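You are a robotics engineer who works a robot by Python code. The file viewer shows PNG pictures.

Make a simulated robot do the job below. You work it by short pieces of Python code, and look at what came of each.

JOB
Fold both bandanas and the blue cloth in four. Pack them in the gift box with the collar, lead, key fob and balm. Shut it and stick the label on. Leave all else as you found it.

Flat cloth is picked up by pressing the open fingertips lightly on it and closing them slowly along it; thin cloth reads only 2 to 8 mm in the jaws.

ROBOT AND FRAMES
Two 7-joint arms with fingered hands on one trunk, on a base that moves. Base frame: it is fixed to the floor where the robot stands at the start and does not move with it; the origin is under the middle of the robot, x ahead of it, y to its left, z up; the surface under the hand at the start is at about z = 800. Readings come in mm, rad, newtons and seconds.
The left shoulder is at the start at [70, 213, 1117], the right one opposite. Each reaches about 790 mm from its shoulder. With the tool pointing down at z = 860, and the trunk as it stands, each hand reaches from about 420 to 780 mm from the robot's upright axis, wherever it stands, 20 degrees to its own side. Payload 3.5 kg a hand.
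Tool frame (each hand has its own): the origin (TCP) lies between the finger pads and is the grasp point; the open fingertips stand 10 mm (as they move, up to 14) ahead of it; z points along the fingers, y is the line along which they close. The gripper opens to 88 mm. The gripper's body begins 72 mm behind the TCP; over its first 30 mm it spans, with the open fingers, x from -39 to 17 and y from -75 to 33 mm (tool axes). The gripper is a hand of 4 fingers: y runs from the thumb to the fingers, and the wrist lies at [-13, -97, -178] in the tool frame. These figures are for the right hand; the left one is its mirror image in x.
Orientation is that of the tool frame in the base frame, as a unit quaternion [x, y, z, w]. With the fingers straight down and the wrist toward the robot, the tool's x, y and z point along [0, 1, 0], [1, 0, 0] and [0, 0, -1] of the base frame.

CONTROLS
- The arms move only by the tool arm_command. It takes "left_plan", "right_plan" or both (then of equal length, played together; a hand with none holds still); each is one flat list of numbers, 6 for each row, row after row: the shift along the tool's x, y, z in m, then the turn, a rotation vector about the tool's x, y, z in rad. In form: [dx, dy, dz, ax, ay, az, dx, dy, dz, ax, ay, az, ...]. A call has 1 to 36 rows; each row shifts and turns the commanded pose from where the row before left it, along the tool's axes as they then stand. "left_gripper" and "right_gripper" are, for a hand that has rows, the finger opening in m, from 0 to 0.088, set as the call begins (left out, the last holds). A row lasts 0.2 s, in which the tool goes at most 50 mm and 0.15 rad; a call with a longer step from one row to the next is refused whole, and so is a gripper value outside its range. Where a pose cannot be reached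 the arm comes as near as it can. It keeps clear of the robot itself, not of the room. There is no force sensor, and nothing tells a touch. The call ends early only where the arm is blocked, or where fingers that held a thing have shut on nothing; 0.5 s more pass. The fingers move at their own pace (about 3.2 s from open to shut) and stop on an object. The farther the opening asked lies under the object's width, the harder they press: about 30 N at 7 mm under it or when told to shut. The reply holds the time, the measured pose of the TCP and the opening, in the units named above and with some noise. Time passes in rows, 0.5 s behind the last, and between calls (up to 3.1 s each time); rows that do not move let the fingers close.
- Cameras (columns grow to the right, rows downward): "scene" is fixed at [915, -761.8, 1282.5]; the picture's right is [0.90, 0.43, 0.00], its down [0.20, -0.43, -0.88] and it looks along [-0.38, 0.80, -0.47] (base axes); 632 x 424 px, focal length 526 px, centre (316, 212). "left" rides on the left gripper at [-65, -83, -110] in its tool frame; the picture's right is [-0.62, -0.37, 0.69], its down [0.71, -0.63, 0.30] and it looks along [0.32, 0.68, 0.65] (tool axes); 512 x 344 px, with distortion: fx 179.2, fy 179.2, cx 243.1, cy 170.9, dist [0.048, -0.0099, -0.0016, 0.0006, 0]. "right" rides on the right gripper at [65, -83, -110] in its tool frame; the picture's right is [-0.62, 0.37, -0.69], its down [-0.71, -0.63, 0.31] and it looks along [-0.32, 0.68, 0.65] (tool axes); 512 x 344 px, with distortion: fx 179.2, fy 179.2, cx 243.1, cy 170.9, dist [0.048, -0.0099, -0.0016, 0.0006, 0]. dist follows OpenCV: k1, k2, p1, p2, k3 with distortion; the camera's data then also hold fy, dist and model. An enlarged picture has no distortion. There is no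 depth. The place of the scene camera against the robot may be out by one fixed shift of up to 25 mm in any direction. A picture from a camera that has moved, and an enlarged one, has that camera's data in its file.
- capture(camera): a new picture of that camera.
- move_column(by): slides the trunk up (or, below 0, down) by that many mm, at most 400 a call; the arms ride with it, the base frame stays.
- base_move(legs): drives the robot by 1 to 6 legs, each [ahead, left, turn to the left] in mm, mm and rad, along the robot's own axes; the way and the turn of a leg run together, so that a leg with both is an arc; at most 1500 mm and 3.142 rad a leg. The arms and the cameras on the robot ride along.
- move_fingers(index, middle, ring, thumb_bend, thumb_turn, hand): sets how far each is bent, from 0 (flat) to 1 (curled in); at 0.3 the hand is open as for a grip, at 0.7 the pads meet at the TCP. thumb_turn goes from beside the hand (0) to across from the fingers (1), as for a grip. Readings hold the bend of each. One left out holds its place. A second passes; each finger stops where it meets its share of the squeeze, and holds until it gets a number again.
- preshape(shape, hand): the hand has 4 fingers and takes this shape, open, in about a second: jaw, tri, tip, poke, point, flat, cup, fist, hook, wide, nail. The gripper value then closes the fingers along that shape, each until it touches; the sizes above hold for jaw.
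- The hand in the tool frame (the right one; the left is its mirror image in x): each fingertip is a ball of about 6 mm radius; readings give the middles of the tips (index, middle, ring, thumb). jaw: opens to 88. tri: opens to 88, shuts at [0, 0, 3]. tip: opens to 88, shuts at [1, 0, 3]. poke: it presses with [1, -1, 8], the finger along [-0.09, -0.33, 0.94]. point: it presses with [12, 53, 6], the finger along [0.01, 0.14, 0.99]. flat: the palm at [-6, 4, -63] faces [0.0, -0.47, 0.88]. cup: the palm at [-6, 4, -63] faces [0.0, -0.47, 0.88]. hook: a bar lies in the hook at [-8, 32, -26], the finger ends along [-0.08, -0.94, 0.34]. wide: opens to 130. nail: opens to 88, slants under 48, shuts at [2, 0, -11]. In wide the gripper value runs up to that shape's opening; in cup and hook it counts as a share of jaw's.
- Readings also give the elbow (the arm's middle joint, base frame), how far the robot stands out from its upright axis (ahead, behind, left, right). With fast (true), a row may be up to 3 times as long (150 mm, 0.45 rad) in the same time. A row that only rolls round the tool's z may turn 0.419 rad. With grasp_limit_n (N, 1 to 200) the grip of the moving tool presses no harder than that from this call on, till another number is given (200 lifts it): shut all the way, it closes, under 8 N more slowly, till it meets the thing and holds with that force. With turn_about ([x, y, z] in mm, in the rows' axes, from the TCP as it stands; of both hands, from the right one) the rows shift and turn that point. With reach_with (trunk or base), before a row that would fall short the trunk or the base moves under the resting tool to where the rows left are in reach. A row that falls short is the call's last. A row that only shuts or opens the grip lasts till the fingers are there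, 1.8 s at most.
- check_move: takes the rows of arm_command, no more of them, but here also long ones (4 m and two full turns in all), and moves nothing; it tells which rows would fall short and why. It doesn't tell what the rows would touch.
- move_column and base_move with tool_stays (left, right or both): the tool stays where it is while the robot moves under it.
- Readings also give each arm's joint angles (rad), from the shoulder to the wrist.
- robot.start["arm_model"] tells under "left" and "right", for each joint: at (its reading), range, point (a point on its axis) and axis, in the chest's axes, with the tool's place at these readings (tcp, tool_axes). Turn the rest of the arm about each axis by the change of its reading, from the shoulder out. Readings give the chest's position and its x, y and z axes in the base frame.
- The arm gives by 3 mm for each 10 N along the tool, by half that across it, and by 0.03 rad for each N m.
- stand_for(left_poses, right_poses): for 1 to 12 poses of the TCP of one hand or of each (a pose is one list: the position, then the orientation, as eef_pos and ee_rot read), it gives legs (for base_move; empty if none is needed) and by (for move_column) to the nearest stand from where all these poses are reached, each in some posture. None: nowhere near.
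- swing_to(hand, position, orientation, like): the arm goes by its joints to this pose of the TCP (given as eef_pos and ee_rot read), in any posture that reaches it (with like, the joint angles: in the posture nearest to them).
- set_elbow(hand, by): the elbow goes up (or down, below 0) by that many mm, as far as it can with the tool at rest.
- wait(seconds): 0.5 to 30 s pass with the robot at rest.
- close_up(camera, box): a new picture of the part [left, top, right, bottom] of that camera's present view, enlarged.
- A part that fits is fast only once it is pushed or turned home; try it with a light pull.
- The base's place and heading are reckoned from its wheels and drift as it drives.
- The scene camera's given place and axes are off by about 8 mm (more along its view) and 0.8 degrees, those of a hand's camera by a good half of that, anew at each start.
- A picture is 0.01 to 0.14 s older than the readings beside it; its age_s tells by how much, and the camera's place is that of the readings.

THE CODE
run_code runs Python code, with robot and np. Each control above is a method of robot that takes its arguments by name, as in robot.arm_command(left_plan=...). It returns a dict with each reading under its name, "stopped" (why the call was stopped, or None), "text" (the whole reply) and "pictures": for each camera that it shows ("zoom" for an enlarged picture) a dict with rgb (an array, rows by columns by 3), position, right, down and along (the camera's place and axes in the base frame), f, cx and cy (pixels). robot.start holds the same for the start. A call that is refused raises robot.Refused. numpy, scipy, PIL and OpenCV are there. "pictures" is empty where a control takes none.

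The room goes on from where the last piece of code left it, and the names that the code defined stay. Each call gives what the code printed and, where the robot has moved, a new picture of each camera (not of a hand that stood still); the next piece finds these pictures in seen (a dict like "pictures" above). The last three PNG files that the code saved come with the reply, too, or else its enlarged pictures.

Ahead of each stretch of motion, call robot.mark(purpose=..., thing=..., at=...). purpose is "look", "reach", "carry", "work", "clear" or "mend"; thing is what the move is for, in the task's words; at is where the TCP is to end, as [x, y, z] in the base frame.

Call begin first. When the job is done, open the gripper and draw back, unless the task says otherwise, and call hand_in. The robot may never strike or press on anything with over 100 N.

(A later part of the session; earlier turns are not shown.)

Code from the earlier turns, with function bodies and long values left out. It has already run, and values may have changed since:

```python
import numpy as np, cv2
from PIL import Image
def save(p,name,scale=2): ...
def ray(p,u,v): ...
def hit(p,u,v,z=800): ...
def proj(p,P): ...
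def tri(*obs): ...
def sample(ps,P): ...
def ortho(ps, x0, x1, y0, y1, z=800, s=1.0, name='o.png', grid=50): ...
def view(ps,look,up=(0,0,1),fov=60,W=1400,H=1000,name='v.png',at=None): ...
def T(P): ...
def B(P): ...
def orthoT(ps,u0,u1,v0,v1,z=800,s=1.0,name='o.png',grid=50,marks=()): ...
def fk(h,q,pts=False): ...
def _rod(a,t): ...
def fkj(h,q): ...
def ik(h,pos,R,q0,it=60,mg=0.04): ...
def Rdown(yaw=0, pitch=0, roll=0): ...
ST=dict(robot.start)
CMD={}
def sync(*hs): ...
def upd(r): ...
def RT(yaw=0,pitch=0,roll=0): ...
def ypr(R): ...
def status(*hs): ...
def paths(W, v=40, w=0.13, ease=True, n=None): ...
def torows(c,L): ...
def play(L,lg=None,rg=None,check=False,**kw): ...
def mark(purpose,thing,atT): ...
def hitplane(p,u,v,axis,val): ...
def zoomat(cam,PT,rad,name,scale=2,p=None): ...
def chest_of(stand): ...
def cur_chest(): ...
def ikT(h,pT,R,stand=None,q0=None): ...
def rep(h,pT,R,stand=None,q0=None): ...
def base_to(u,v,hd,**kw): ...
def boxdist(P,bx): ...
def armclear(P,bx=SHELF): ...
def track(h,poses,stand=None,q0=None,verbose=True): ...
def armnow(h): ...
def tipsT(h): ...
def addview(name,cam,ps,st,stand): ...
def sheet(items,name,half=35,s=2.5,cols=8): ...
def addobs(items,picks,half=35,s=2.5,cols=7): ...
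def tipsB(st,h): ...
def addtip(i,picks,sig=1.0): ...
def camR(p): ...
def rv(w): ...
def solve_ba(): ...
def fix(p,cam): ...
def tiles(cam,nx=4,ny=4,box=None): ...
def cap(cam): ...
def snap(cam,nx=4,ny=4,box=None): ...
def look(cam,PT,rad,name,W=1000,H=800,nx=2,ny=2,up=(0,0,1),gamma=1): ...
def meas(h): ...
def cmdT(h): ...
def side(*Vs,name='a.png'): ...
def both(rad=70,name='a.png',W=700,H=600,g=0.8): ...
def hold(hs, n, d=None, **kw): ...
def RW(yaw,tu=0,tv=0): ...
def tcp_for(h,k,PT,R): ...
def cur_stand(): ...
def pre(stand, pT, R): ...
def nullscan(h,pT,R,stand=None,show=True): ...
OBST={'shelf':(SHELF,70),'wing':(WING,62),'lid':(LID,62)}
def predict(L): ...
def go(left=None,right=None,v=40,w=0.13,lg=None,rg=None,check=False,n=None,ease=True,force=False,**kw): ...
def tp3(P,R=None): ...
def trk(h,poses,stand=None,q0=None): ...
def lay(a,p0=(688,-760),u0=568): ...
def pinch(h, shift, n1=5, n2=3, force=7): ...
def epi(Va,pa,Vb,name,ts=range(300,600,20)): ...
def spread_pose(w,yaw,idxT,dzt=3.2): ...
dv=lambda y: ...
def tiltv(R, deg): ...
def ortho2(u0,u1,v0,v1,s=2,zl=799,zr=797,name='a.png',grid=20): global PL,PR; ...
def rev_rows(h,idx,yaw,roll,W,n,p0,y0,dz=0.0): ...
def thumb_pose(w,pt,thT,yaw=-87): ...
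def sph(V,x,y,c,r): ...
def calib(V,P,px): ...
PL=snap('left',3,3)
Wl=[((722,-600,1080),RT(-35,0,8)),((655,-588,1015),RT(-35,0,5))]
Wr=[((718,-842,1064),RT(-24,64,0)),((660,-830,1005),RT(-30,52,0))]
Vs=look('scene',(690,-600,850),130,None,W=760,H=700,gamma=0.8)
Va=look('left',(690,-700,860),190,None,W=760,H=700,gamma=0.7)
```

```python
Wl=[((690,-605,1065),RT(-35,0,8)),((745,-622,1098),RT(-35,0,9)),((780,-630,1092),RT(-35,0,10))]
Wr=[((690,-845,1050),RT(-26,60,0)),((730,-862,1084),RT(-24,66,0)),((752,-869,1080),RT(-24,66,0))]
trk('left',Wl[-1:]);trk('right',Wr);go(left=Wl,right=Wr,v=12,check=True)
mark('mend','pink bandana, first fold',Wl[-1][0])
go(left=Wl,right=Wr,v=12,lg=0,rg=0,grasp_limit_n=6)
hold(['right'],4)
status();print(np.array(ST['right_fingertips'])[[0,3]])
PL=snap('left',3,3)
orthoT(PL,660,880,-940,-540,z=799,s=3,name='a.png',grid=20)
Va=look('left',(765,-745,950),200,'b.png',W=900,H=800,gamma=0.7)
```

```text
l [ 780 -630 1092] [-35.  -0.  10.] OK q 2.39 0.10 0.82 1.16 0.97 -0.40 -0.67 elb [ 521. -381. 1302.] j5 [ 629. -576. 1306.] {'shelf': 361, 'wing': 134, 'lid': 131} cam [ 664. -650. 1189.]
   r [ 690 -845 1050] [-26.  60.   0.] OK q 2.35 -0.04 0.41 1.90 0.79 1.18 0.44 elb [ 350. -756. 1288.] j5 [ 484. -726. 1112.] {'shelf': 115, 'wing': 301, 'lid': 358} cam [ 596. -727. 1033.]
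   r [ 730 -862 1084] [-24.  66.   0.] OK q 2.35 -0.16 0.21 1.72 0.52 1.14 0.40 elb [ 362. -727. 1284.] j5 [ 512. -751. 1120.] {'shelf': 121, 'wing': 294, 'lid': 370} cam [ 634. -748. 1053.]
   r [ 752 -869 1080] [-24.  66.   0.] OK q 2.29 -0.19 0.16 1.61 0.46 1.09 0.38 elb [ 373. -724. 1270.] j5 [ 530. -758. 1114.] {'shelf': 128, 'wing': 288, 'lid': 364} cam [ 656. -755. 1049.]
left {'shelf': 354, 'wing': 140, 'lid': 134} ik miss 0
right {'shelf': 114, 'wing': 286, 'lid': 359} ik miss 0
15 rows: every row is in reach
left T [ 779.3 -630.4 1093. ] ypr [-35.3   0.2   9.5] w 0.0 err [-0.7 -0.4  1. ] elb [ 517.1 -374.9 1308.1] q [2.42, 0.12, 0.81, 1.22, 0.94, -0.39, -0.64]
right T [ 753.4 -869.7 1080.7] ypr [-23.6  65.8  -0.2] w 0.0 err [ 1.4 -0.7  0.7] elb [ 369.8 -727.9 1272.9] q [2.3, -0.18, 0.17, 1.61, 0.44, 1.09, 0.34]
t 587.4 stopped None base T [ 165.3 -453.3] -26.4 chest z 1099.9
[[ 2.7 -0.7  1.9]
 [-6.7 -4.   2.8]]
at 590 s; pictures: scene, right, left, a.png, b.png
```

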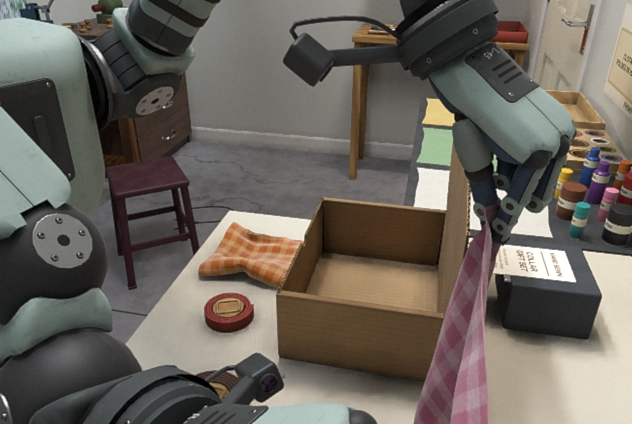

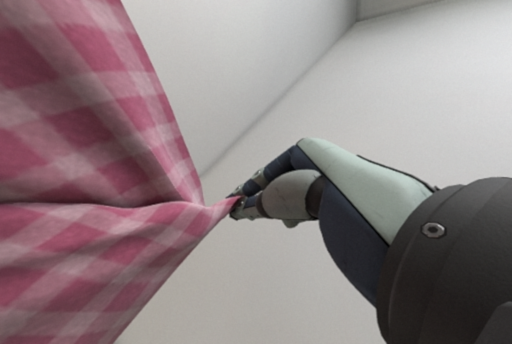

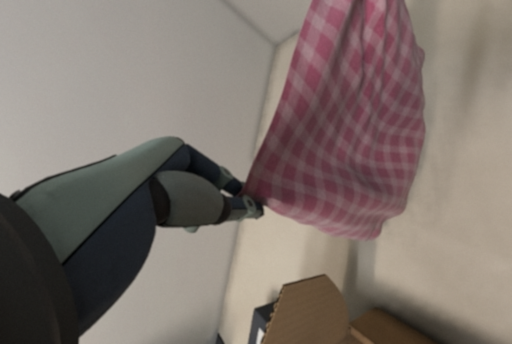

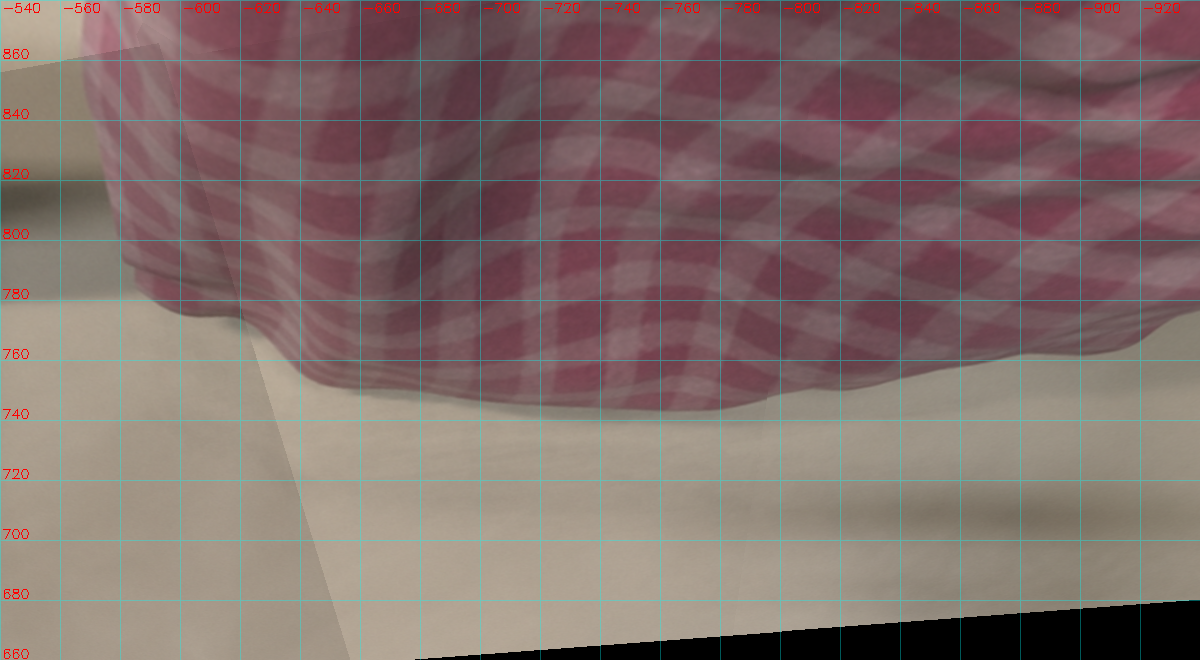

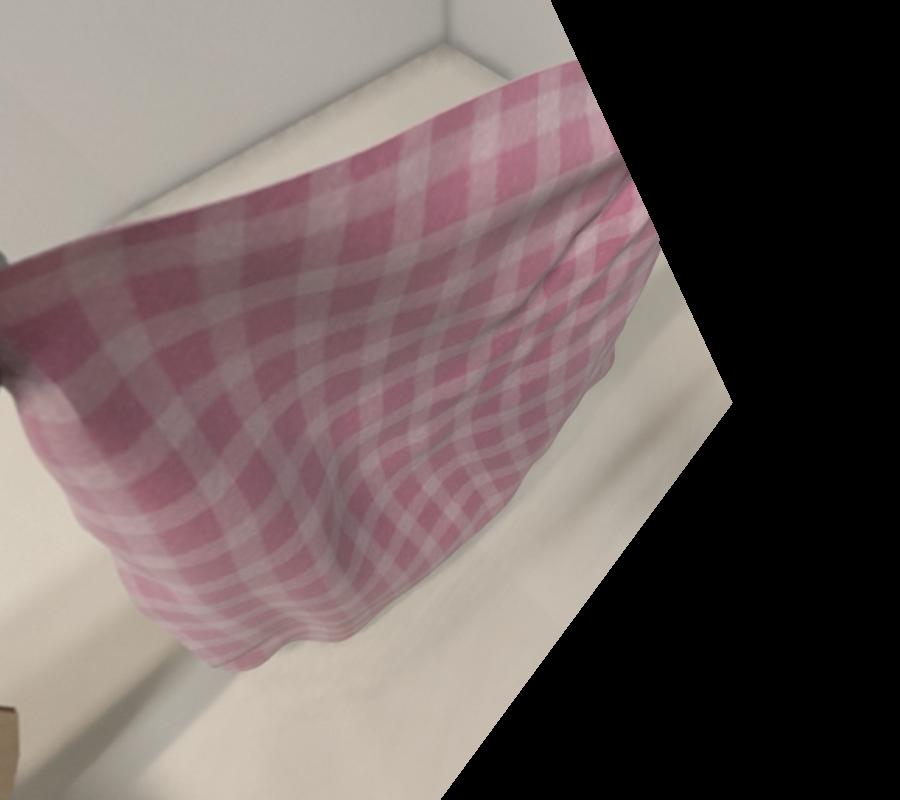

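```python
Wl=[((752,-628,1078),RT(-35,0,9)),((675,-616,1005),RT(-35,0,6))];Wr=[((733,-867,1068),RT(-24,64,0)),((665,-856,1000),RT(-32,50,0))]
trk('right',Wr);go(left=Wl,right=Wr,v=12,check=True)
mark('work','pink bandana, first fold',Wl[-1][0])
go(left=Wl,right=Wr,v=12,lg=0,rg=0,grasp_limit_n=6)
status();print(np.array(ST['right_fingertips'])[[0,3]])
Vs=look('scene',(690,-600,850),130,None,W=760,H=700,gamma=0.8);Va=look('left',(690,-720,860),190,None,W=760,H=700,gamma=0.7)
side(Va,Vs,name='b.png')
PL=snap('left',3,3);orthoT(PL,580,820,-940,-520,z=799,s=3,name='a.png',grid=20);
```

```text
r [ 733 -867 1068] [-24.  64.   0.] OK q 2.33 -0.16 0.19 1.71 0.46 1.12 0.36 elb [ 366. -731. 1278.] j5 [ 514. -758. 1113.] {'shelf': 122, 'wing': 287, 'lid': 365} cam [ 636. -753. 1042.]
   r [ 665 -856 1000] [-32.  50.  -0.] OK q 2.28 0.03 0.51 1.93 0.99 1.07 0.51 elb [ 354. -777. 1273.] j5 [ 479. -718. 1097.] {'shelf': 109, 'wing': 298, 'lid': 371} cam [ 583. -728. 1007.]
left {'shelf': 340, 'wing': 137, 'lid': 135} ik miss 0
right {'shelf': 113, 'wing': 288, 'lid': 366} ik miss 0
13 rows: every row is in reach
left T [ 674.1 -615.6 1005.9] ypr [-35.4  -0.    5.5] w 0.0 err [-0.9  0.4  0.9] elb [ 528.7 -328.3 1308. ] q [2.44, 0.29, 0.96, 1.85, 0.97, -0.05, -0.24]
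right T [ 666.2 -857.1 1001. ] ypr [-32.3  50.    0.1] w 0.0 err [ 1.2 -1.1  1. ] elb [ 353.4 -768.1 1275.1] q [2.29, -0.0, 0.5, 1.93, 0.99, 1.04, 0.55]
t 596.1 stopped None base T [ 165.3 -453.3] -26.4 chest z 1098.6
[[ 2.9 -2.2  1.8]
 [-7.3 -2.6  2.4]]
at 599 s; pictures: scene, right, left, b.png, a.png
```

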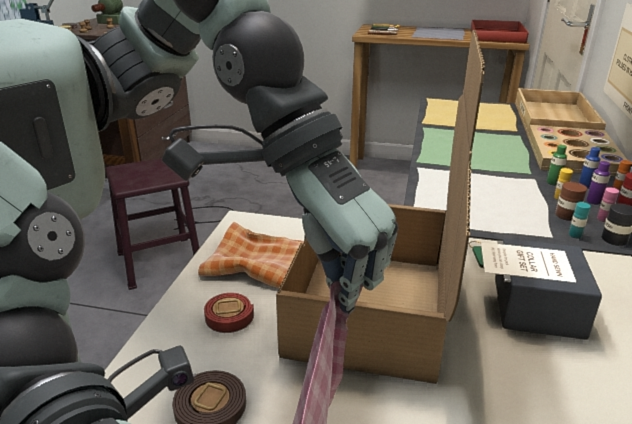

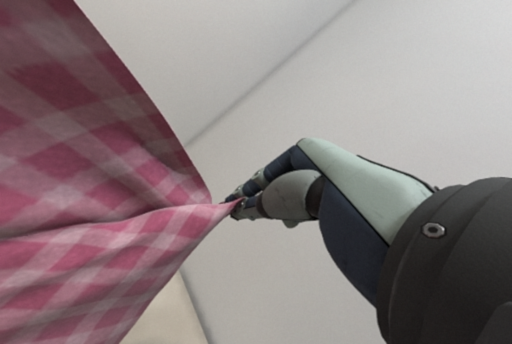

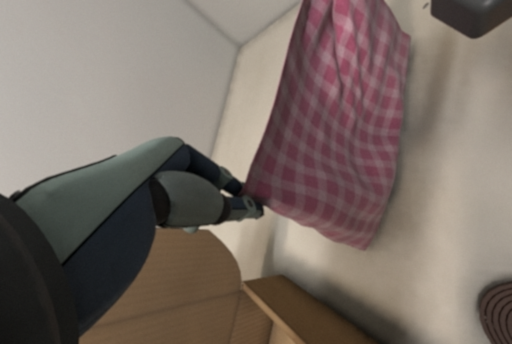

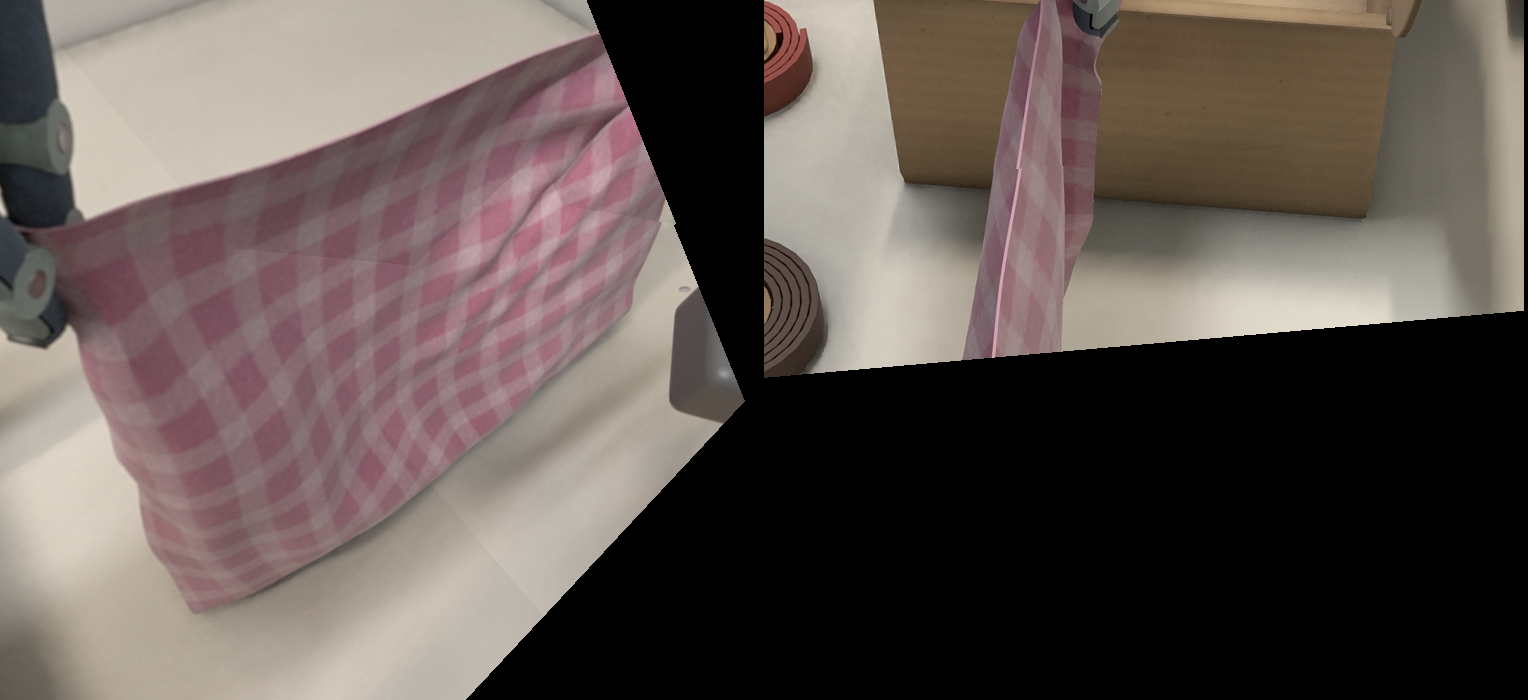

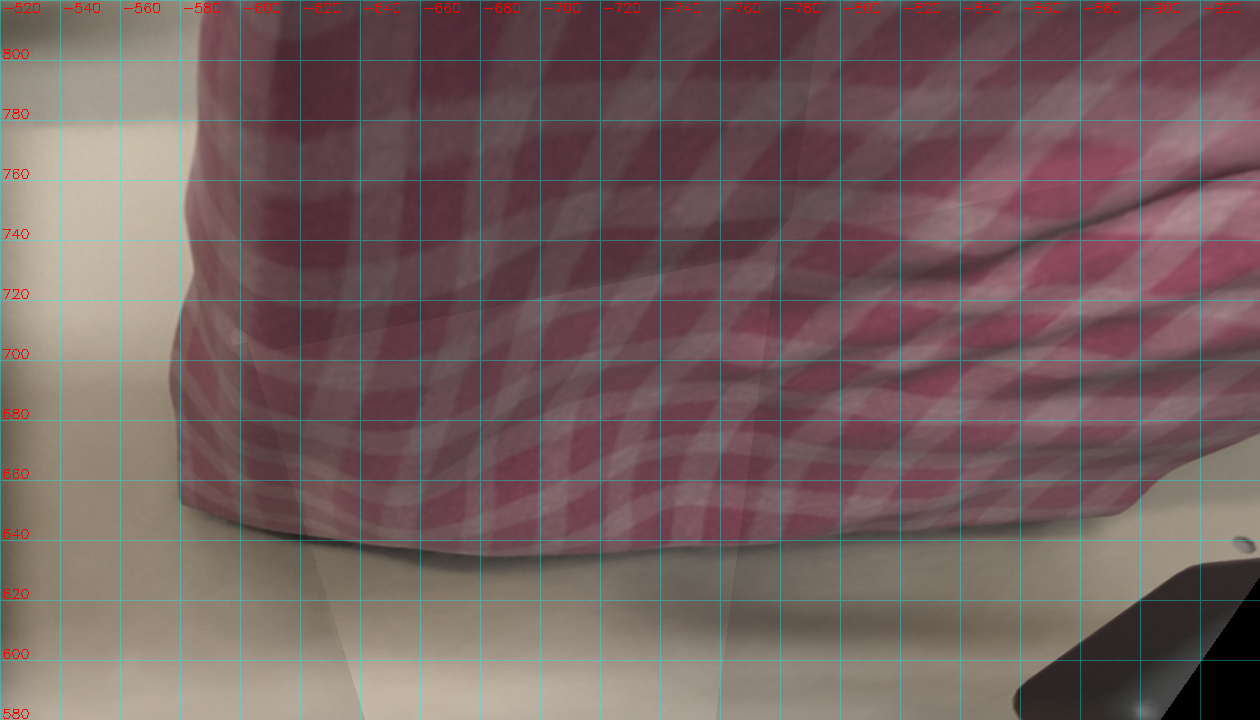

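```python
Wl=[((630,-613,962),RT(-38,0,5)),((590,-611,925),RT(-42,0,4)),((612,-609,908),RT(-45,0,4)),((648,-607,878),RT(-50,0,4)),((672,-606,845),RT(-55,0,4))]
Wr=[((625,-855,960),RT(-36,40,0)),((587,-853,924),RT(-40,28,0)),((610,-853,907),RT(-40,26,-3)),((648,-853,877),RT(-38,22,-6)),((674,-853,843),RT(-36,18,-9))]
trk('right',Wr);go(left=Wl,right=Wr,v=13,check=True)
```

```text
r [ 625 -855  960] [-36.  40.  -0.] OK q 2.28 0.04 0.54 2.04 1.08 0.93 0.63 elb [ 352. -778. 1273.] j5 [ 459. -708. 1089.] {'shelf': 108, 'wing': 312, 'lid': 369} cam [ 555. -723.  991.]
   r [ 587 -853  924] [-40.  28.   0.] OK q 2.30 0.11 0.56 2.11 1.04 0.76 0.59 elb [ 341. -794. 1276.] j5 [ 444. -713. 1095.] {'shelf': 100, 'wing': 332, 'lid': 382} cam [ 533. -723.  982.]
   r [ 610 -853  907] [-40.  26.  -3.] OK q 2.23 0.05 0.57 1.97 1.02 0.67 0.51 elb [ 358. -786. 1260.] j5 [ 473. -709. 1084.] {'shelf': 100, 'wing': 319, 'lid': 370} cam [ 563. -721.  966.]
   r [ 648 -853  877] [-38.  22.  -6.] OK q 2.12 0.01 0.56 1.73 0.91 0.55 0.31 elb [ 378. -781. 1232.] j5 [ 514. -716. 1067.] {'shelf': 99, 'wing': 286, 'lid': 344} cam [ 604. -722.  941.]
   r [ 674 -853  843] [-36.  18.  -9.] OK q 2.01 -0.04 0.53 1.53 0.84 0.45 0.16 elb [ 396. -772. 1201.] j5 [ 545. -720. 1043.] {'shelf': 93, 'wing': 261, 'lid': 325} cam [ 633. -723.  911.]
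left {'shelf': 308, 'wing': 126, 'lid': 146} ik miss 0
right {'shelf': 93, 'wing': 259, 'lid': 324} ik miss 0
20 rows: every row is in reach
at 602 s; pictures: scene
```

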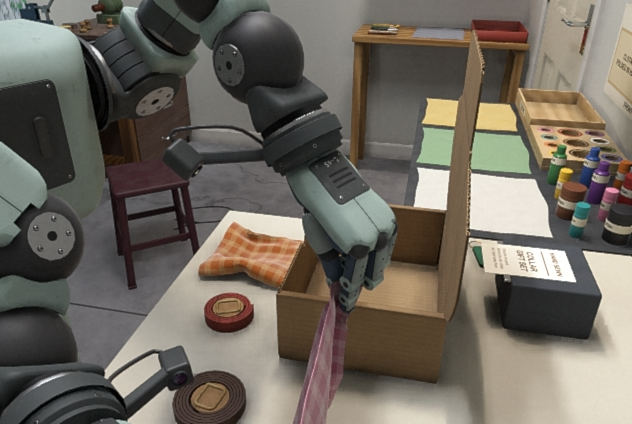

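```python
go(left=Wl,right=Wr,v=13,lg=0,rg=0,grasp_limit_n=6)
status();print(np.array(ST['right_fingertips'])[[0,3]])
VL5,VR5=both(120,'b.png',W=760,H=640,g=0.8)
ortho2(520,800,-920,-540)
```

```text
left T [ 671.1 -606.9  846.1] ypr [-55.2   0.2   3.8] w 0.0 err [-0.9 -0.9  1.1] elb [ 594.5 -310.6 1214.9] q [2.08, 0.43, 0.8, 1.94, 0.55, 0.3, -0.71]
right T [ 675.2 -853.6  844.1] ypr [-35.8  18.   -9. ] w 0.0 err [ 1.2 -0.6  1.1] elb [ 394.8 -770.6 1203.9] q [2.02, -0.06, 0.52, 1.53, 0.83, 0.44, 0.17]
t 609.9 stopped None base T [ 165.3 -453.3] -26.4 chest z 1098.9
[[ 3.2 -3.9  0.9]
 [-9.6 -1.7  1.6]]
at 610 s; pictures: scene, right, left, b.png, a.png
```

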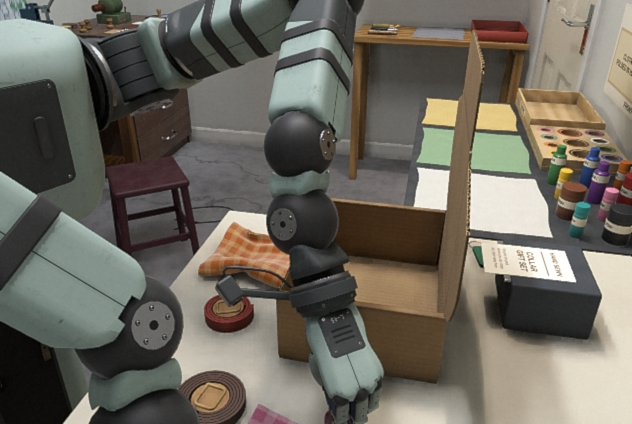

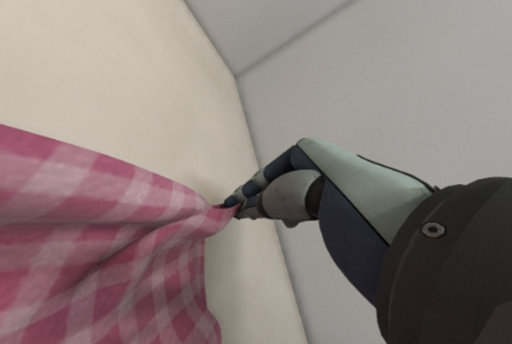

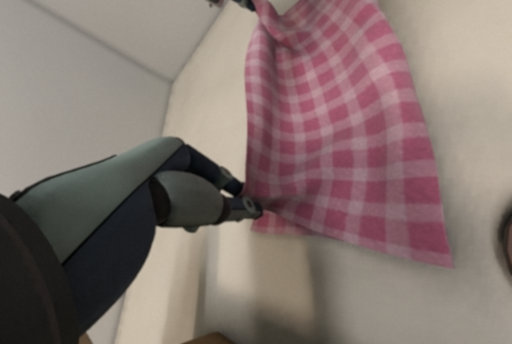

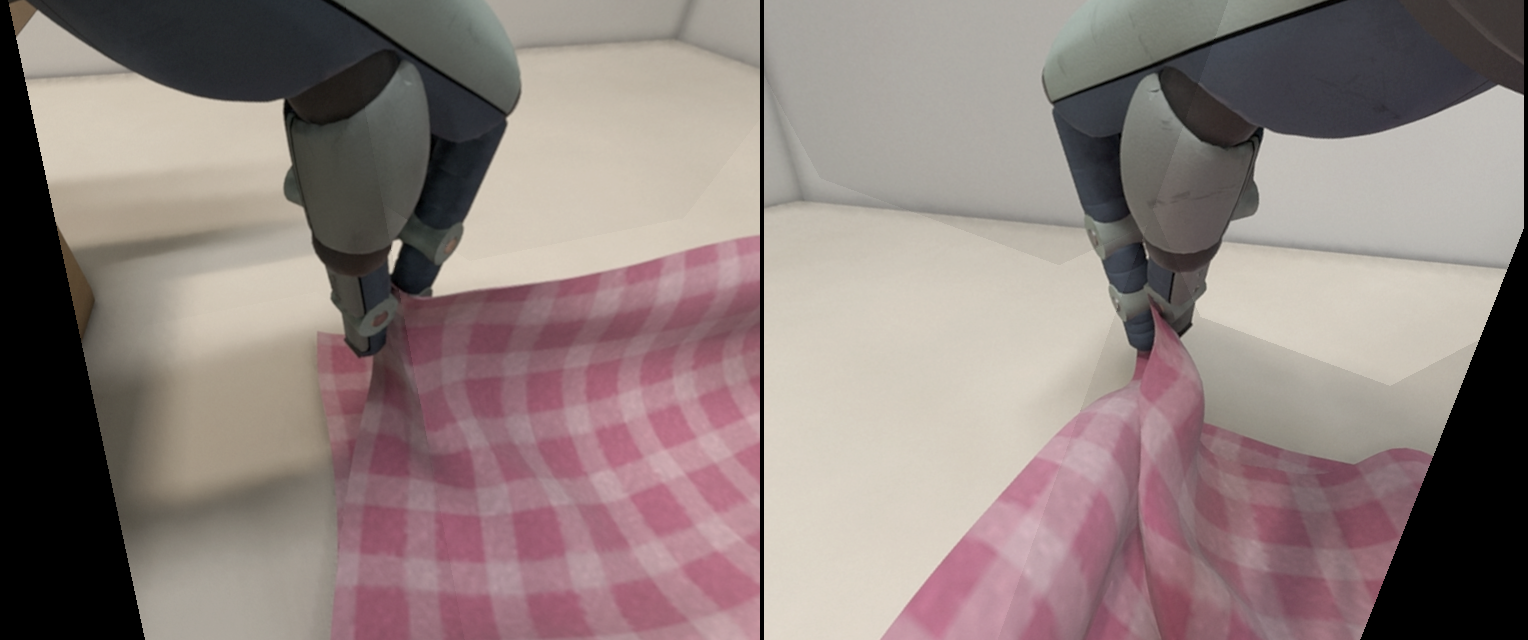

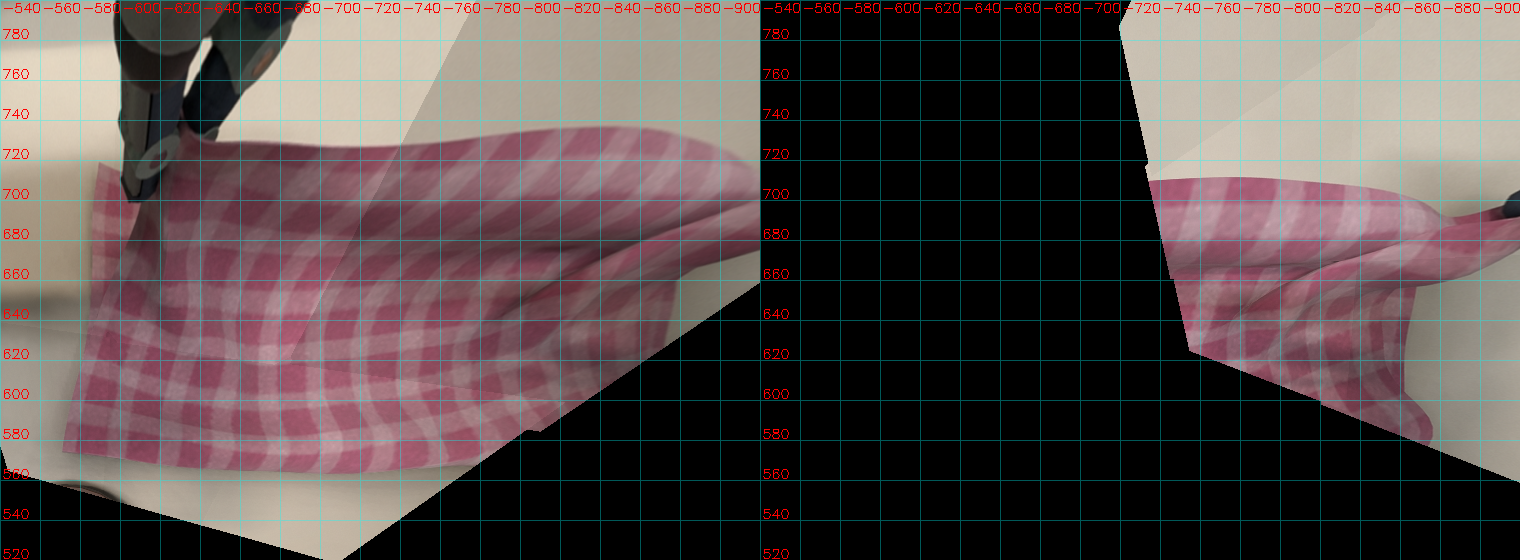

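```python
Wl=[((688,-604,828),RT(-50,4,4)),((700,-602,813),RT(-45,8,4))];Wr=[((692,-855,826),RT(-30,20,-9)),((704,-857,812),RT(-26,20,-9))]
trk('left',Wl);trk('right',Wr)
go(left=Wl,right=Wr,v=7,lg=0,rg=0,grasp_limit_n=6)
status();print(np.array(ST['right_fingertips'])[[0,3]])
VL5,VR5=both(90,'b.png',W=760,H=640,g=0.8)
ortho2(520,800,-920,-540)
```

```text
l [ 688 -604  828] [-50.   4.   4.] OK q 2.01 0.44 0.77 1.90 0.51 0.42 -0.69 elb [ 602. -311. 1196.] j5 [ 612. -491. 1065.] {'shelf': 385, 'wing': 118, 'lid': 137} cam [ 575. -582.  927.]
   l [ 700 -602  813] [-45.   8.   4.] OK q 1.95 0.44 0.76 1.90 0.48 0.56 -0.64 elb [ 607. -313. 1181.] j5 [ 612. -488. 1043.] {'shelf': 395, 'wing': 118, 'lid': 134} cam [ 580. -585.  906.]
   r [ 692 -855  826] [-30.  20.  -9.] OK q 1.96 -0.05 0.46 1.48 0.67 0.51 0.06 elb [ 400. -775. 1187.] j5 [ 546. -738. 1023.] {'shelf': 83, 'wing': 261, 'lid': 325} cam [ 636. -729.  890.]
   r [ 704 -857  812] [-26.  20.  -9.] OK q 1.92 -0.04 0.41 1.43 0.54 0.52 -0.04 elb [ 402. -779. 1176.] j5 [ 549. -753. 1009.] {'shelf': 74, 'wing': 270, 'lid': 339} cam [ 639. -735.  876.]
left T [ 698.7 -603.3  814. ] ypr [-45.1   8.2   3.5] w 0.0 err [-1.3 -1.3  1. ] elb [ 605.2 -312.1 1184.1] q [1.96, 0.44, 0.75, 1.92, 0.48, 0.57, -0.64]
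right T [ 705.  -857.6  812.7] ypr [-25.9  20.1  -9. ] w 0.0 err [ 1.  -0.6  0.7] elb [ 400.  -778.9 1177.9] q [1.93, -0.05, 0.41, 1.44, 0.55, 0.52, -0.04]
t 612.0 stopped None base T [ 165.3 -453.3] -26.4 chest z 1099.0
[[ 3.9 -5.7  0.5]
 [-9.6 -1.7  1.6]]
at 612 s; pictures: scene, right, left, b.png, a.png
```

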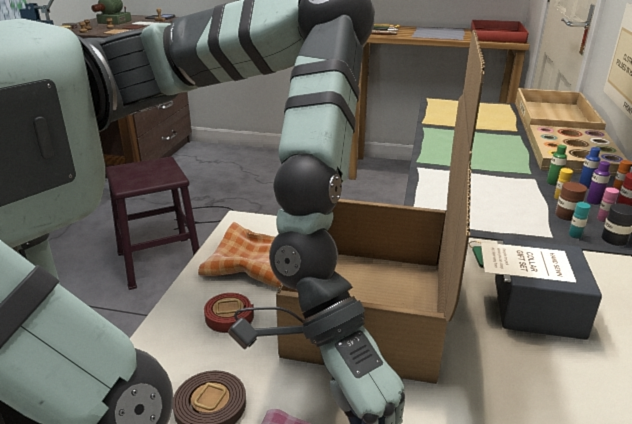

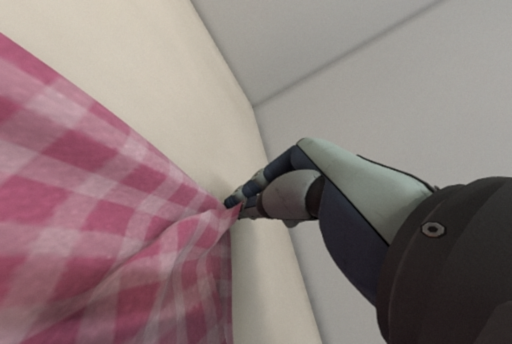

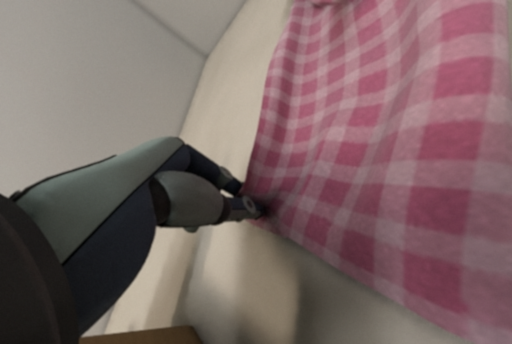

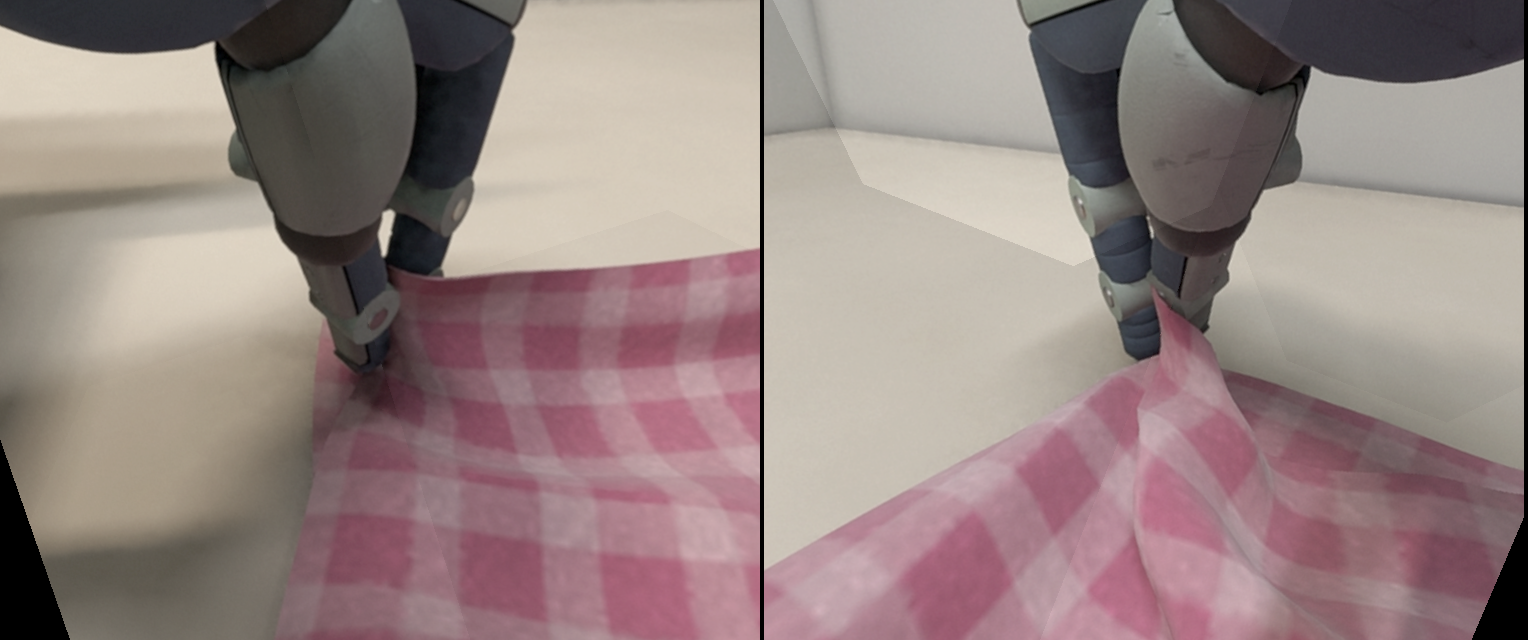

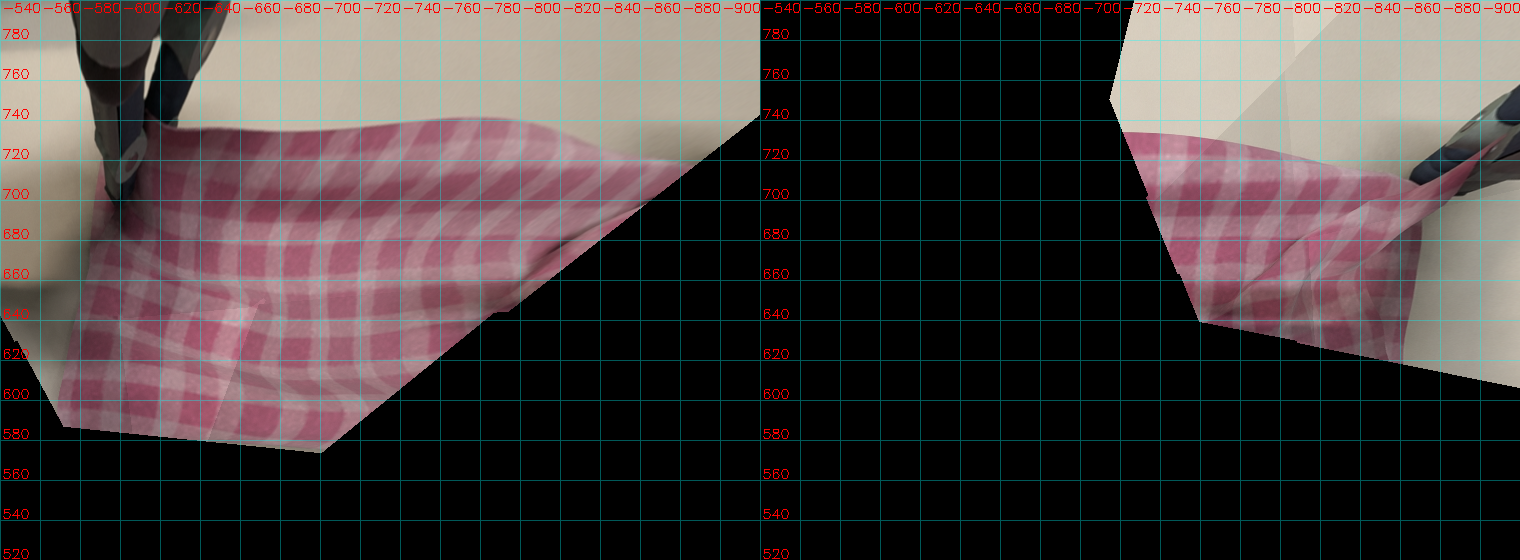

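```python
pl=T(CMD['left'][0]);prr=T(CMD['right'][0])
mark('clear','pink bandana',pl+[0,0,50])
go(left=[(pl+[3,0,-1],None)],right=[(prr+[2,-4,0],None)],n=5,lg=26,rg=26,grasp_limit_n=15)
Wl=[(pl+[14,-4,22],RT(-48,6,3)),((690,-660,880),RT(-70,0,0)),((655,-722,885),RT(-92,0,0))]
Wr=[(prr+[12,-10,24],RT(-26,16,-9)),((690,-880,885),RT(-28,6,-9)),((640,-880,905),RT(-30,0,-10))]
go(left=Wl,right=Wr,v=20,check=True)
go(left=Wl,right=Wr,v=20,lg=44,rg=44)
status()
ortho2(520,800,-920,-540)
Va=look('left',(650,-780,800),130,None,W=760,H=640,gamma=0.8);Vb=look('right',(660,-840,800),100,None,W=760,H=640,gamma=0.8)
side(Va,Vb,name='b.png')
```

```text
left {'shelf': 333, 'wing': 86, 'lid': 117} ik miss 0
right {'shelf': 75, 'wing': 271, 'lid': 348} ik miss 0
10 rows: every row is in reach
left T [ 653.4 -723.4  886.6] ypr [-92.2  -0.   -0.2] w 40.8 err [-1.6 -1.4  1.6] elb [ 583.  -381.9 1207. ] q [2.01, 0.2, 0.85, 1.44, 0.3, -0.35, -1.19]
right T [ 641.1 -880.2  906.5] ypr [-30.    0.  -10.2] w 41.2 err [ 1.1 -0.2  1.5] elb [ 346.6 -797.7 1265.8] q [2.26, 0.09, 0.47, 1.55, 0.65, -0.04, -0.17]
t 616.3 stopped None base T [ 165.3 -453.3] -26.4 chest z 1098.8
at 616 s; pictures: scene, right, left, a.png, b.png
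```

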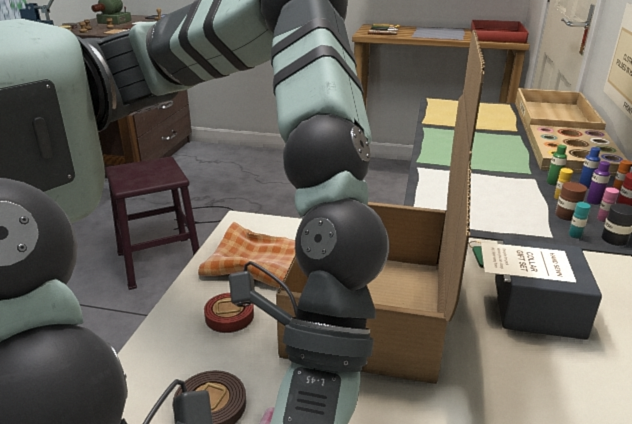

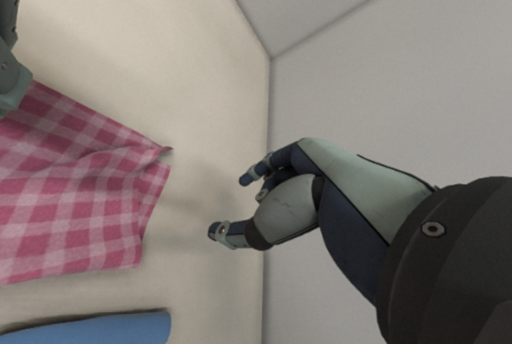

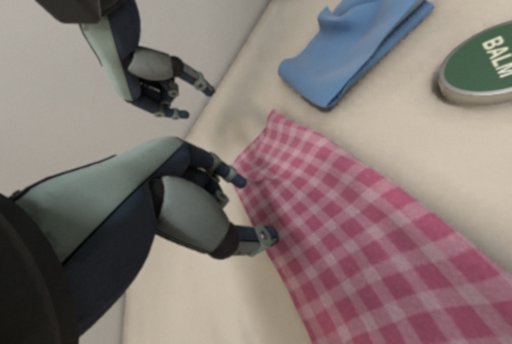

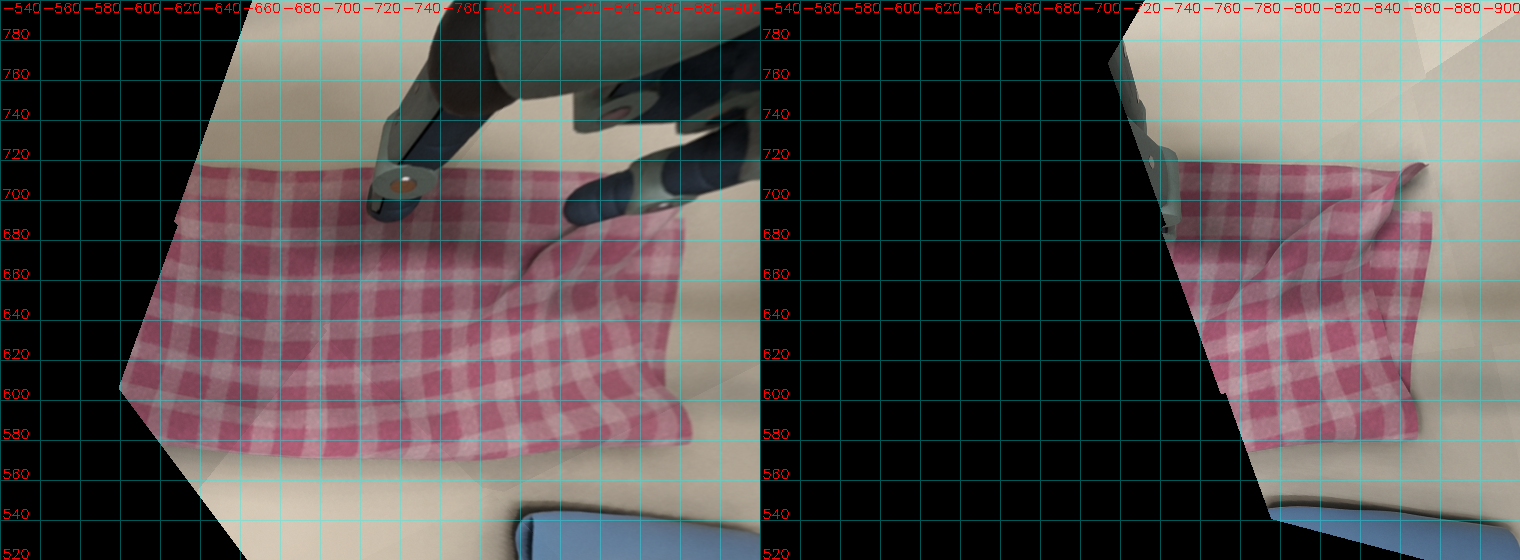

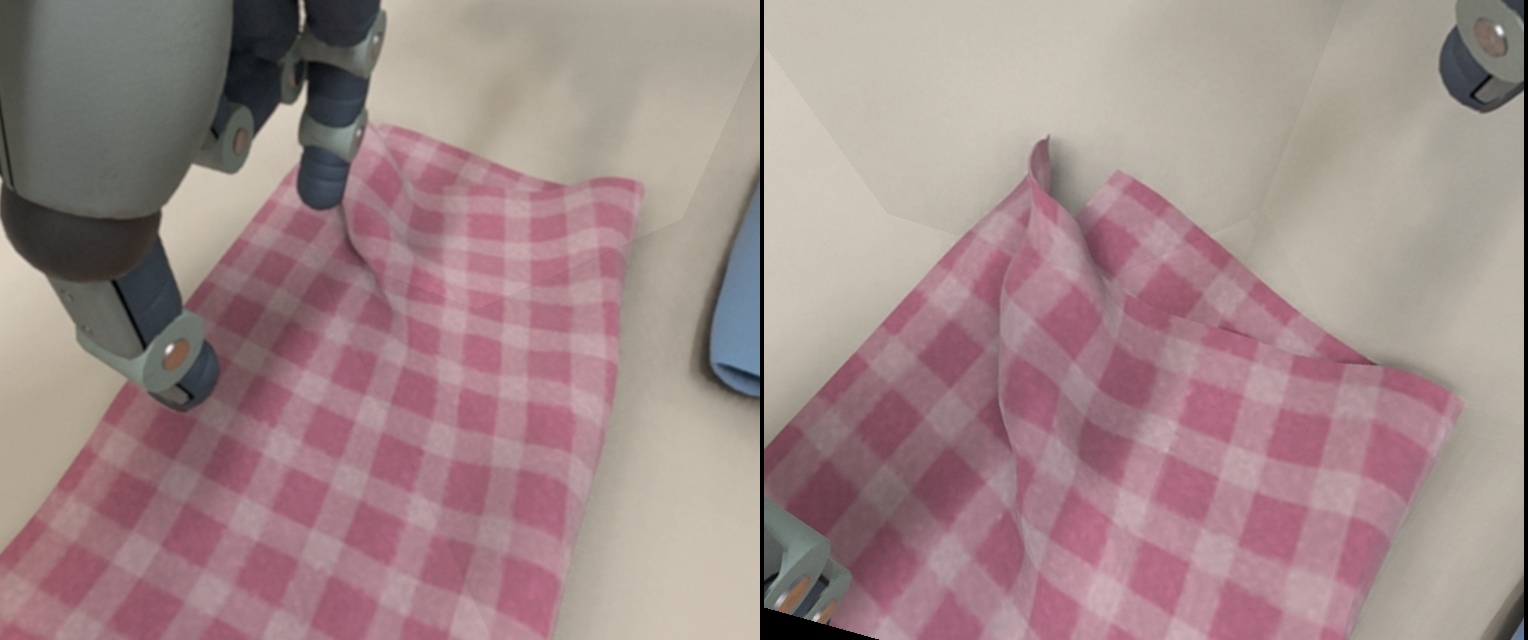

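```python
status()
ortho2(520,780,-920,-520,2)
```

```text
left T [ 653.4 -723.4  886.6] ypr [-92.2  -0.   -0.2] w 40.8 err [-1.6 -1.4  1.6] elb [ 583.  -381.9 1207. ] q [2.01, 0.2, 0.85, 1.44, 0.3, -0.35, -1.19]
right T [ 641.1 -880.2  906.5] ypr [-30.    0.  -10.2] w 41.2 err [ 1.1 -0.2  1.5] elb [ 346.6 -797.7 1265.8] q [2.26, 0.09, 0.47, 1.55, 0.65, -0.04, -0.17]
t 616.3 stopped None base T [ 165.3 -453.3] -26.4 chest z 1098.8
at 616 s; pictures: a.png
```

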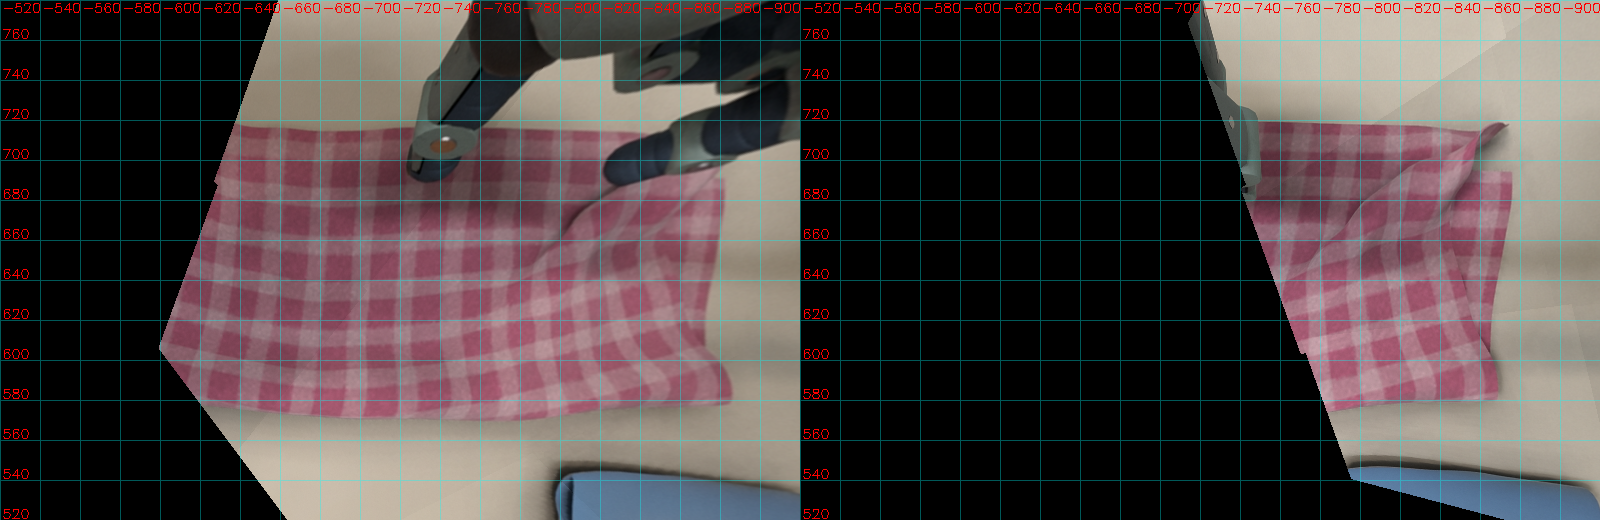

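```python
Vl=look('left',(645,-740,800),190,'a.png',W=1300,H=900,nx=3,ny=3,gamma=0.8)
Vr=look('right',(660,-830,800),110,'b.png',W=1100,H=800,nx=3,ny=3,gamma=0.8)
ps=snap('scene',2,2)
Image.fromarray(cv2.resize(ps[-1]['rgb'],None,fx=2,fy=2,interpolation=cv2.INTER_CUBIC)).save('c.png')
print(OBST)
```

```text
{'shelf': ((array([ -400., -1110.,  1070.]), array([ 388., -833., 1122.])), 62), 'wing': ((array([ 762., -575.,  897.]), array([ 800., -120., 1095.])), 53), 'lid': ((array([ 762., -478.,  897.]), array([ 805., -218., 1200.])), 62)}
at 616 s; pictures: a.png, b.png, c.png
```

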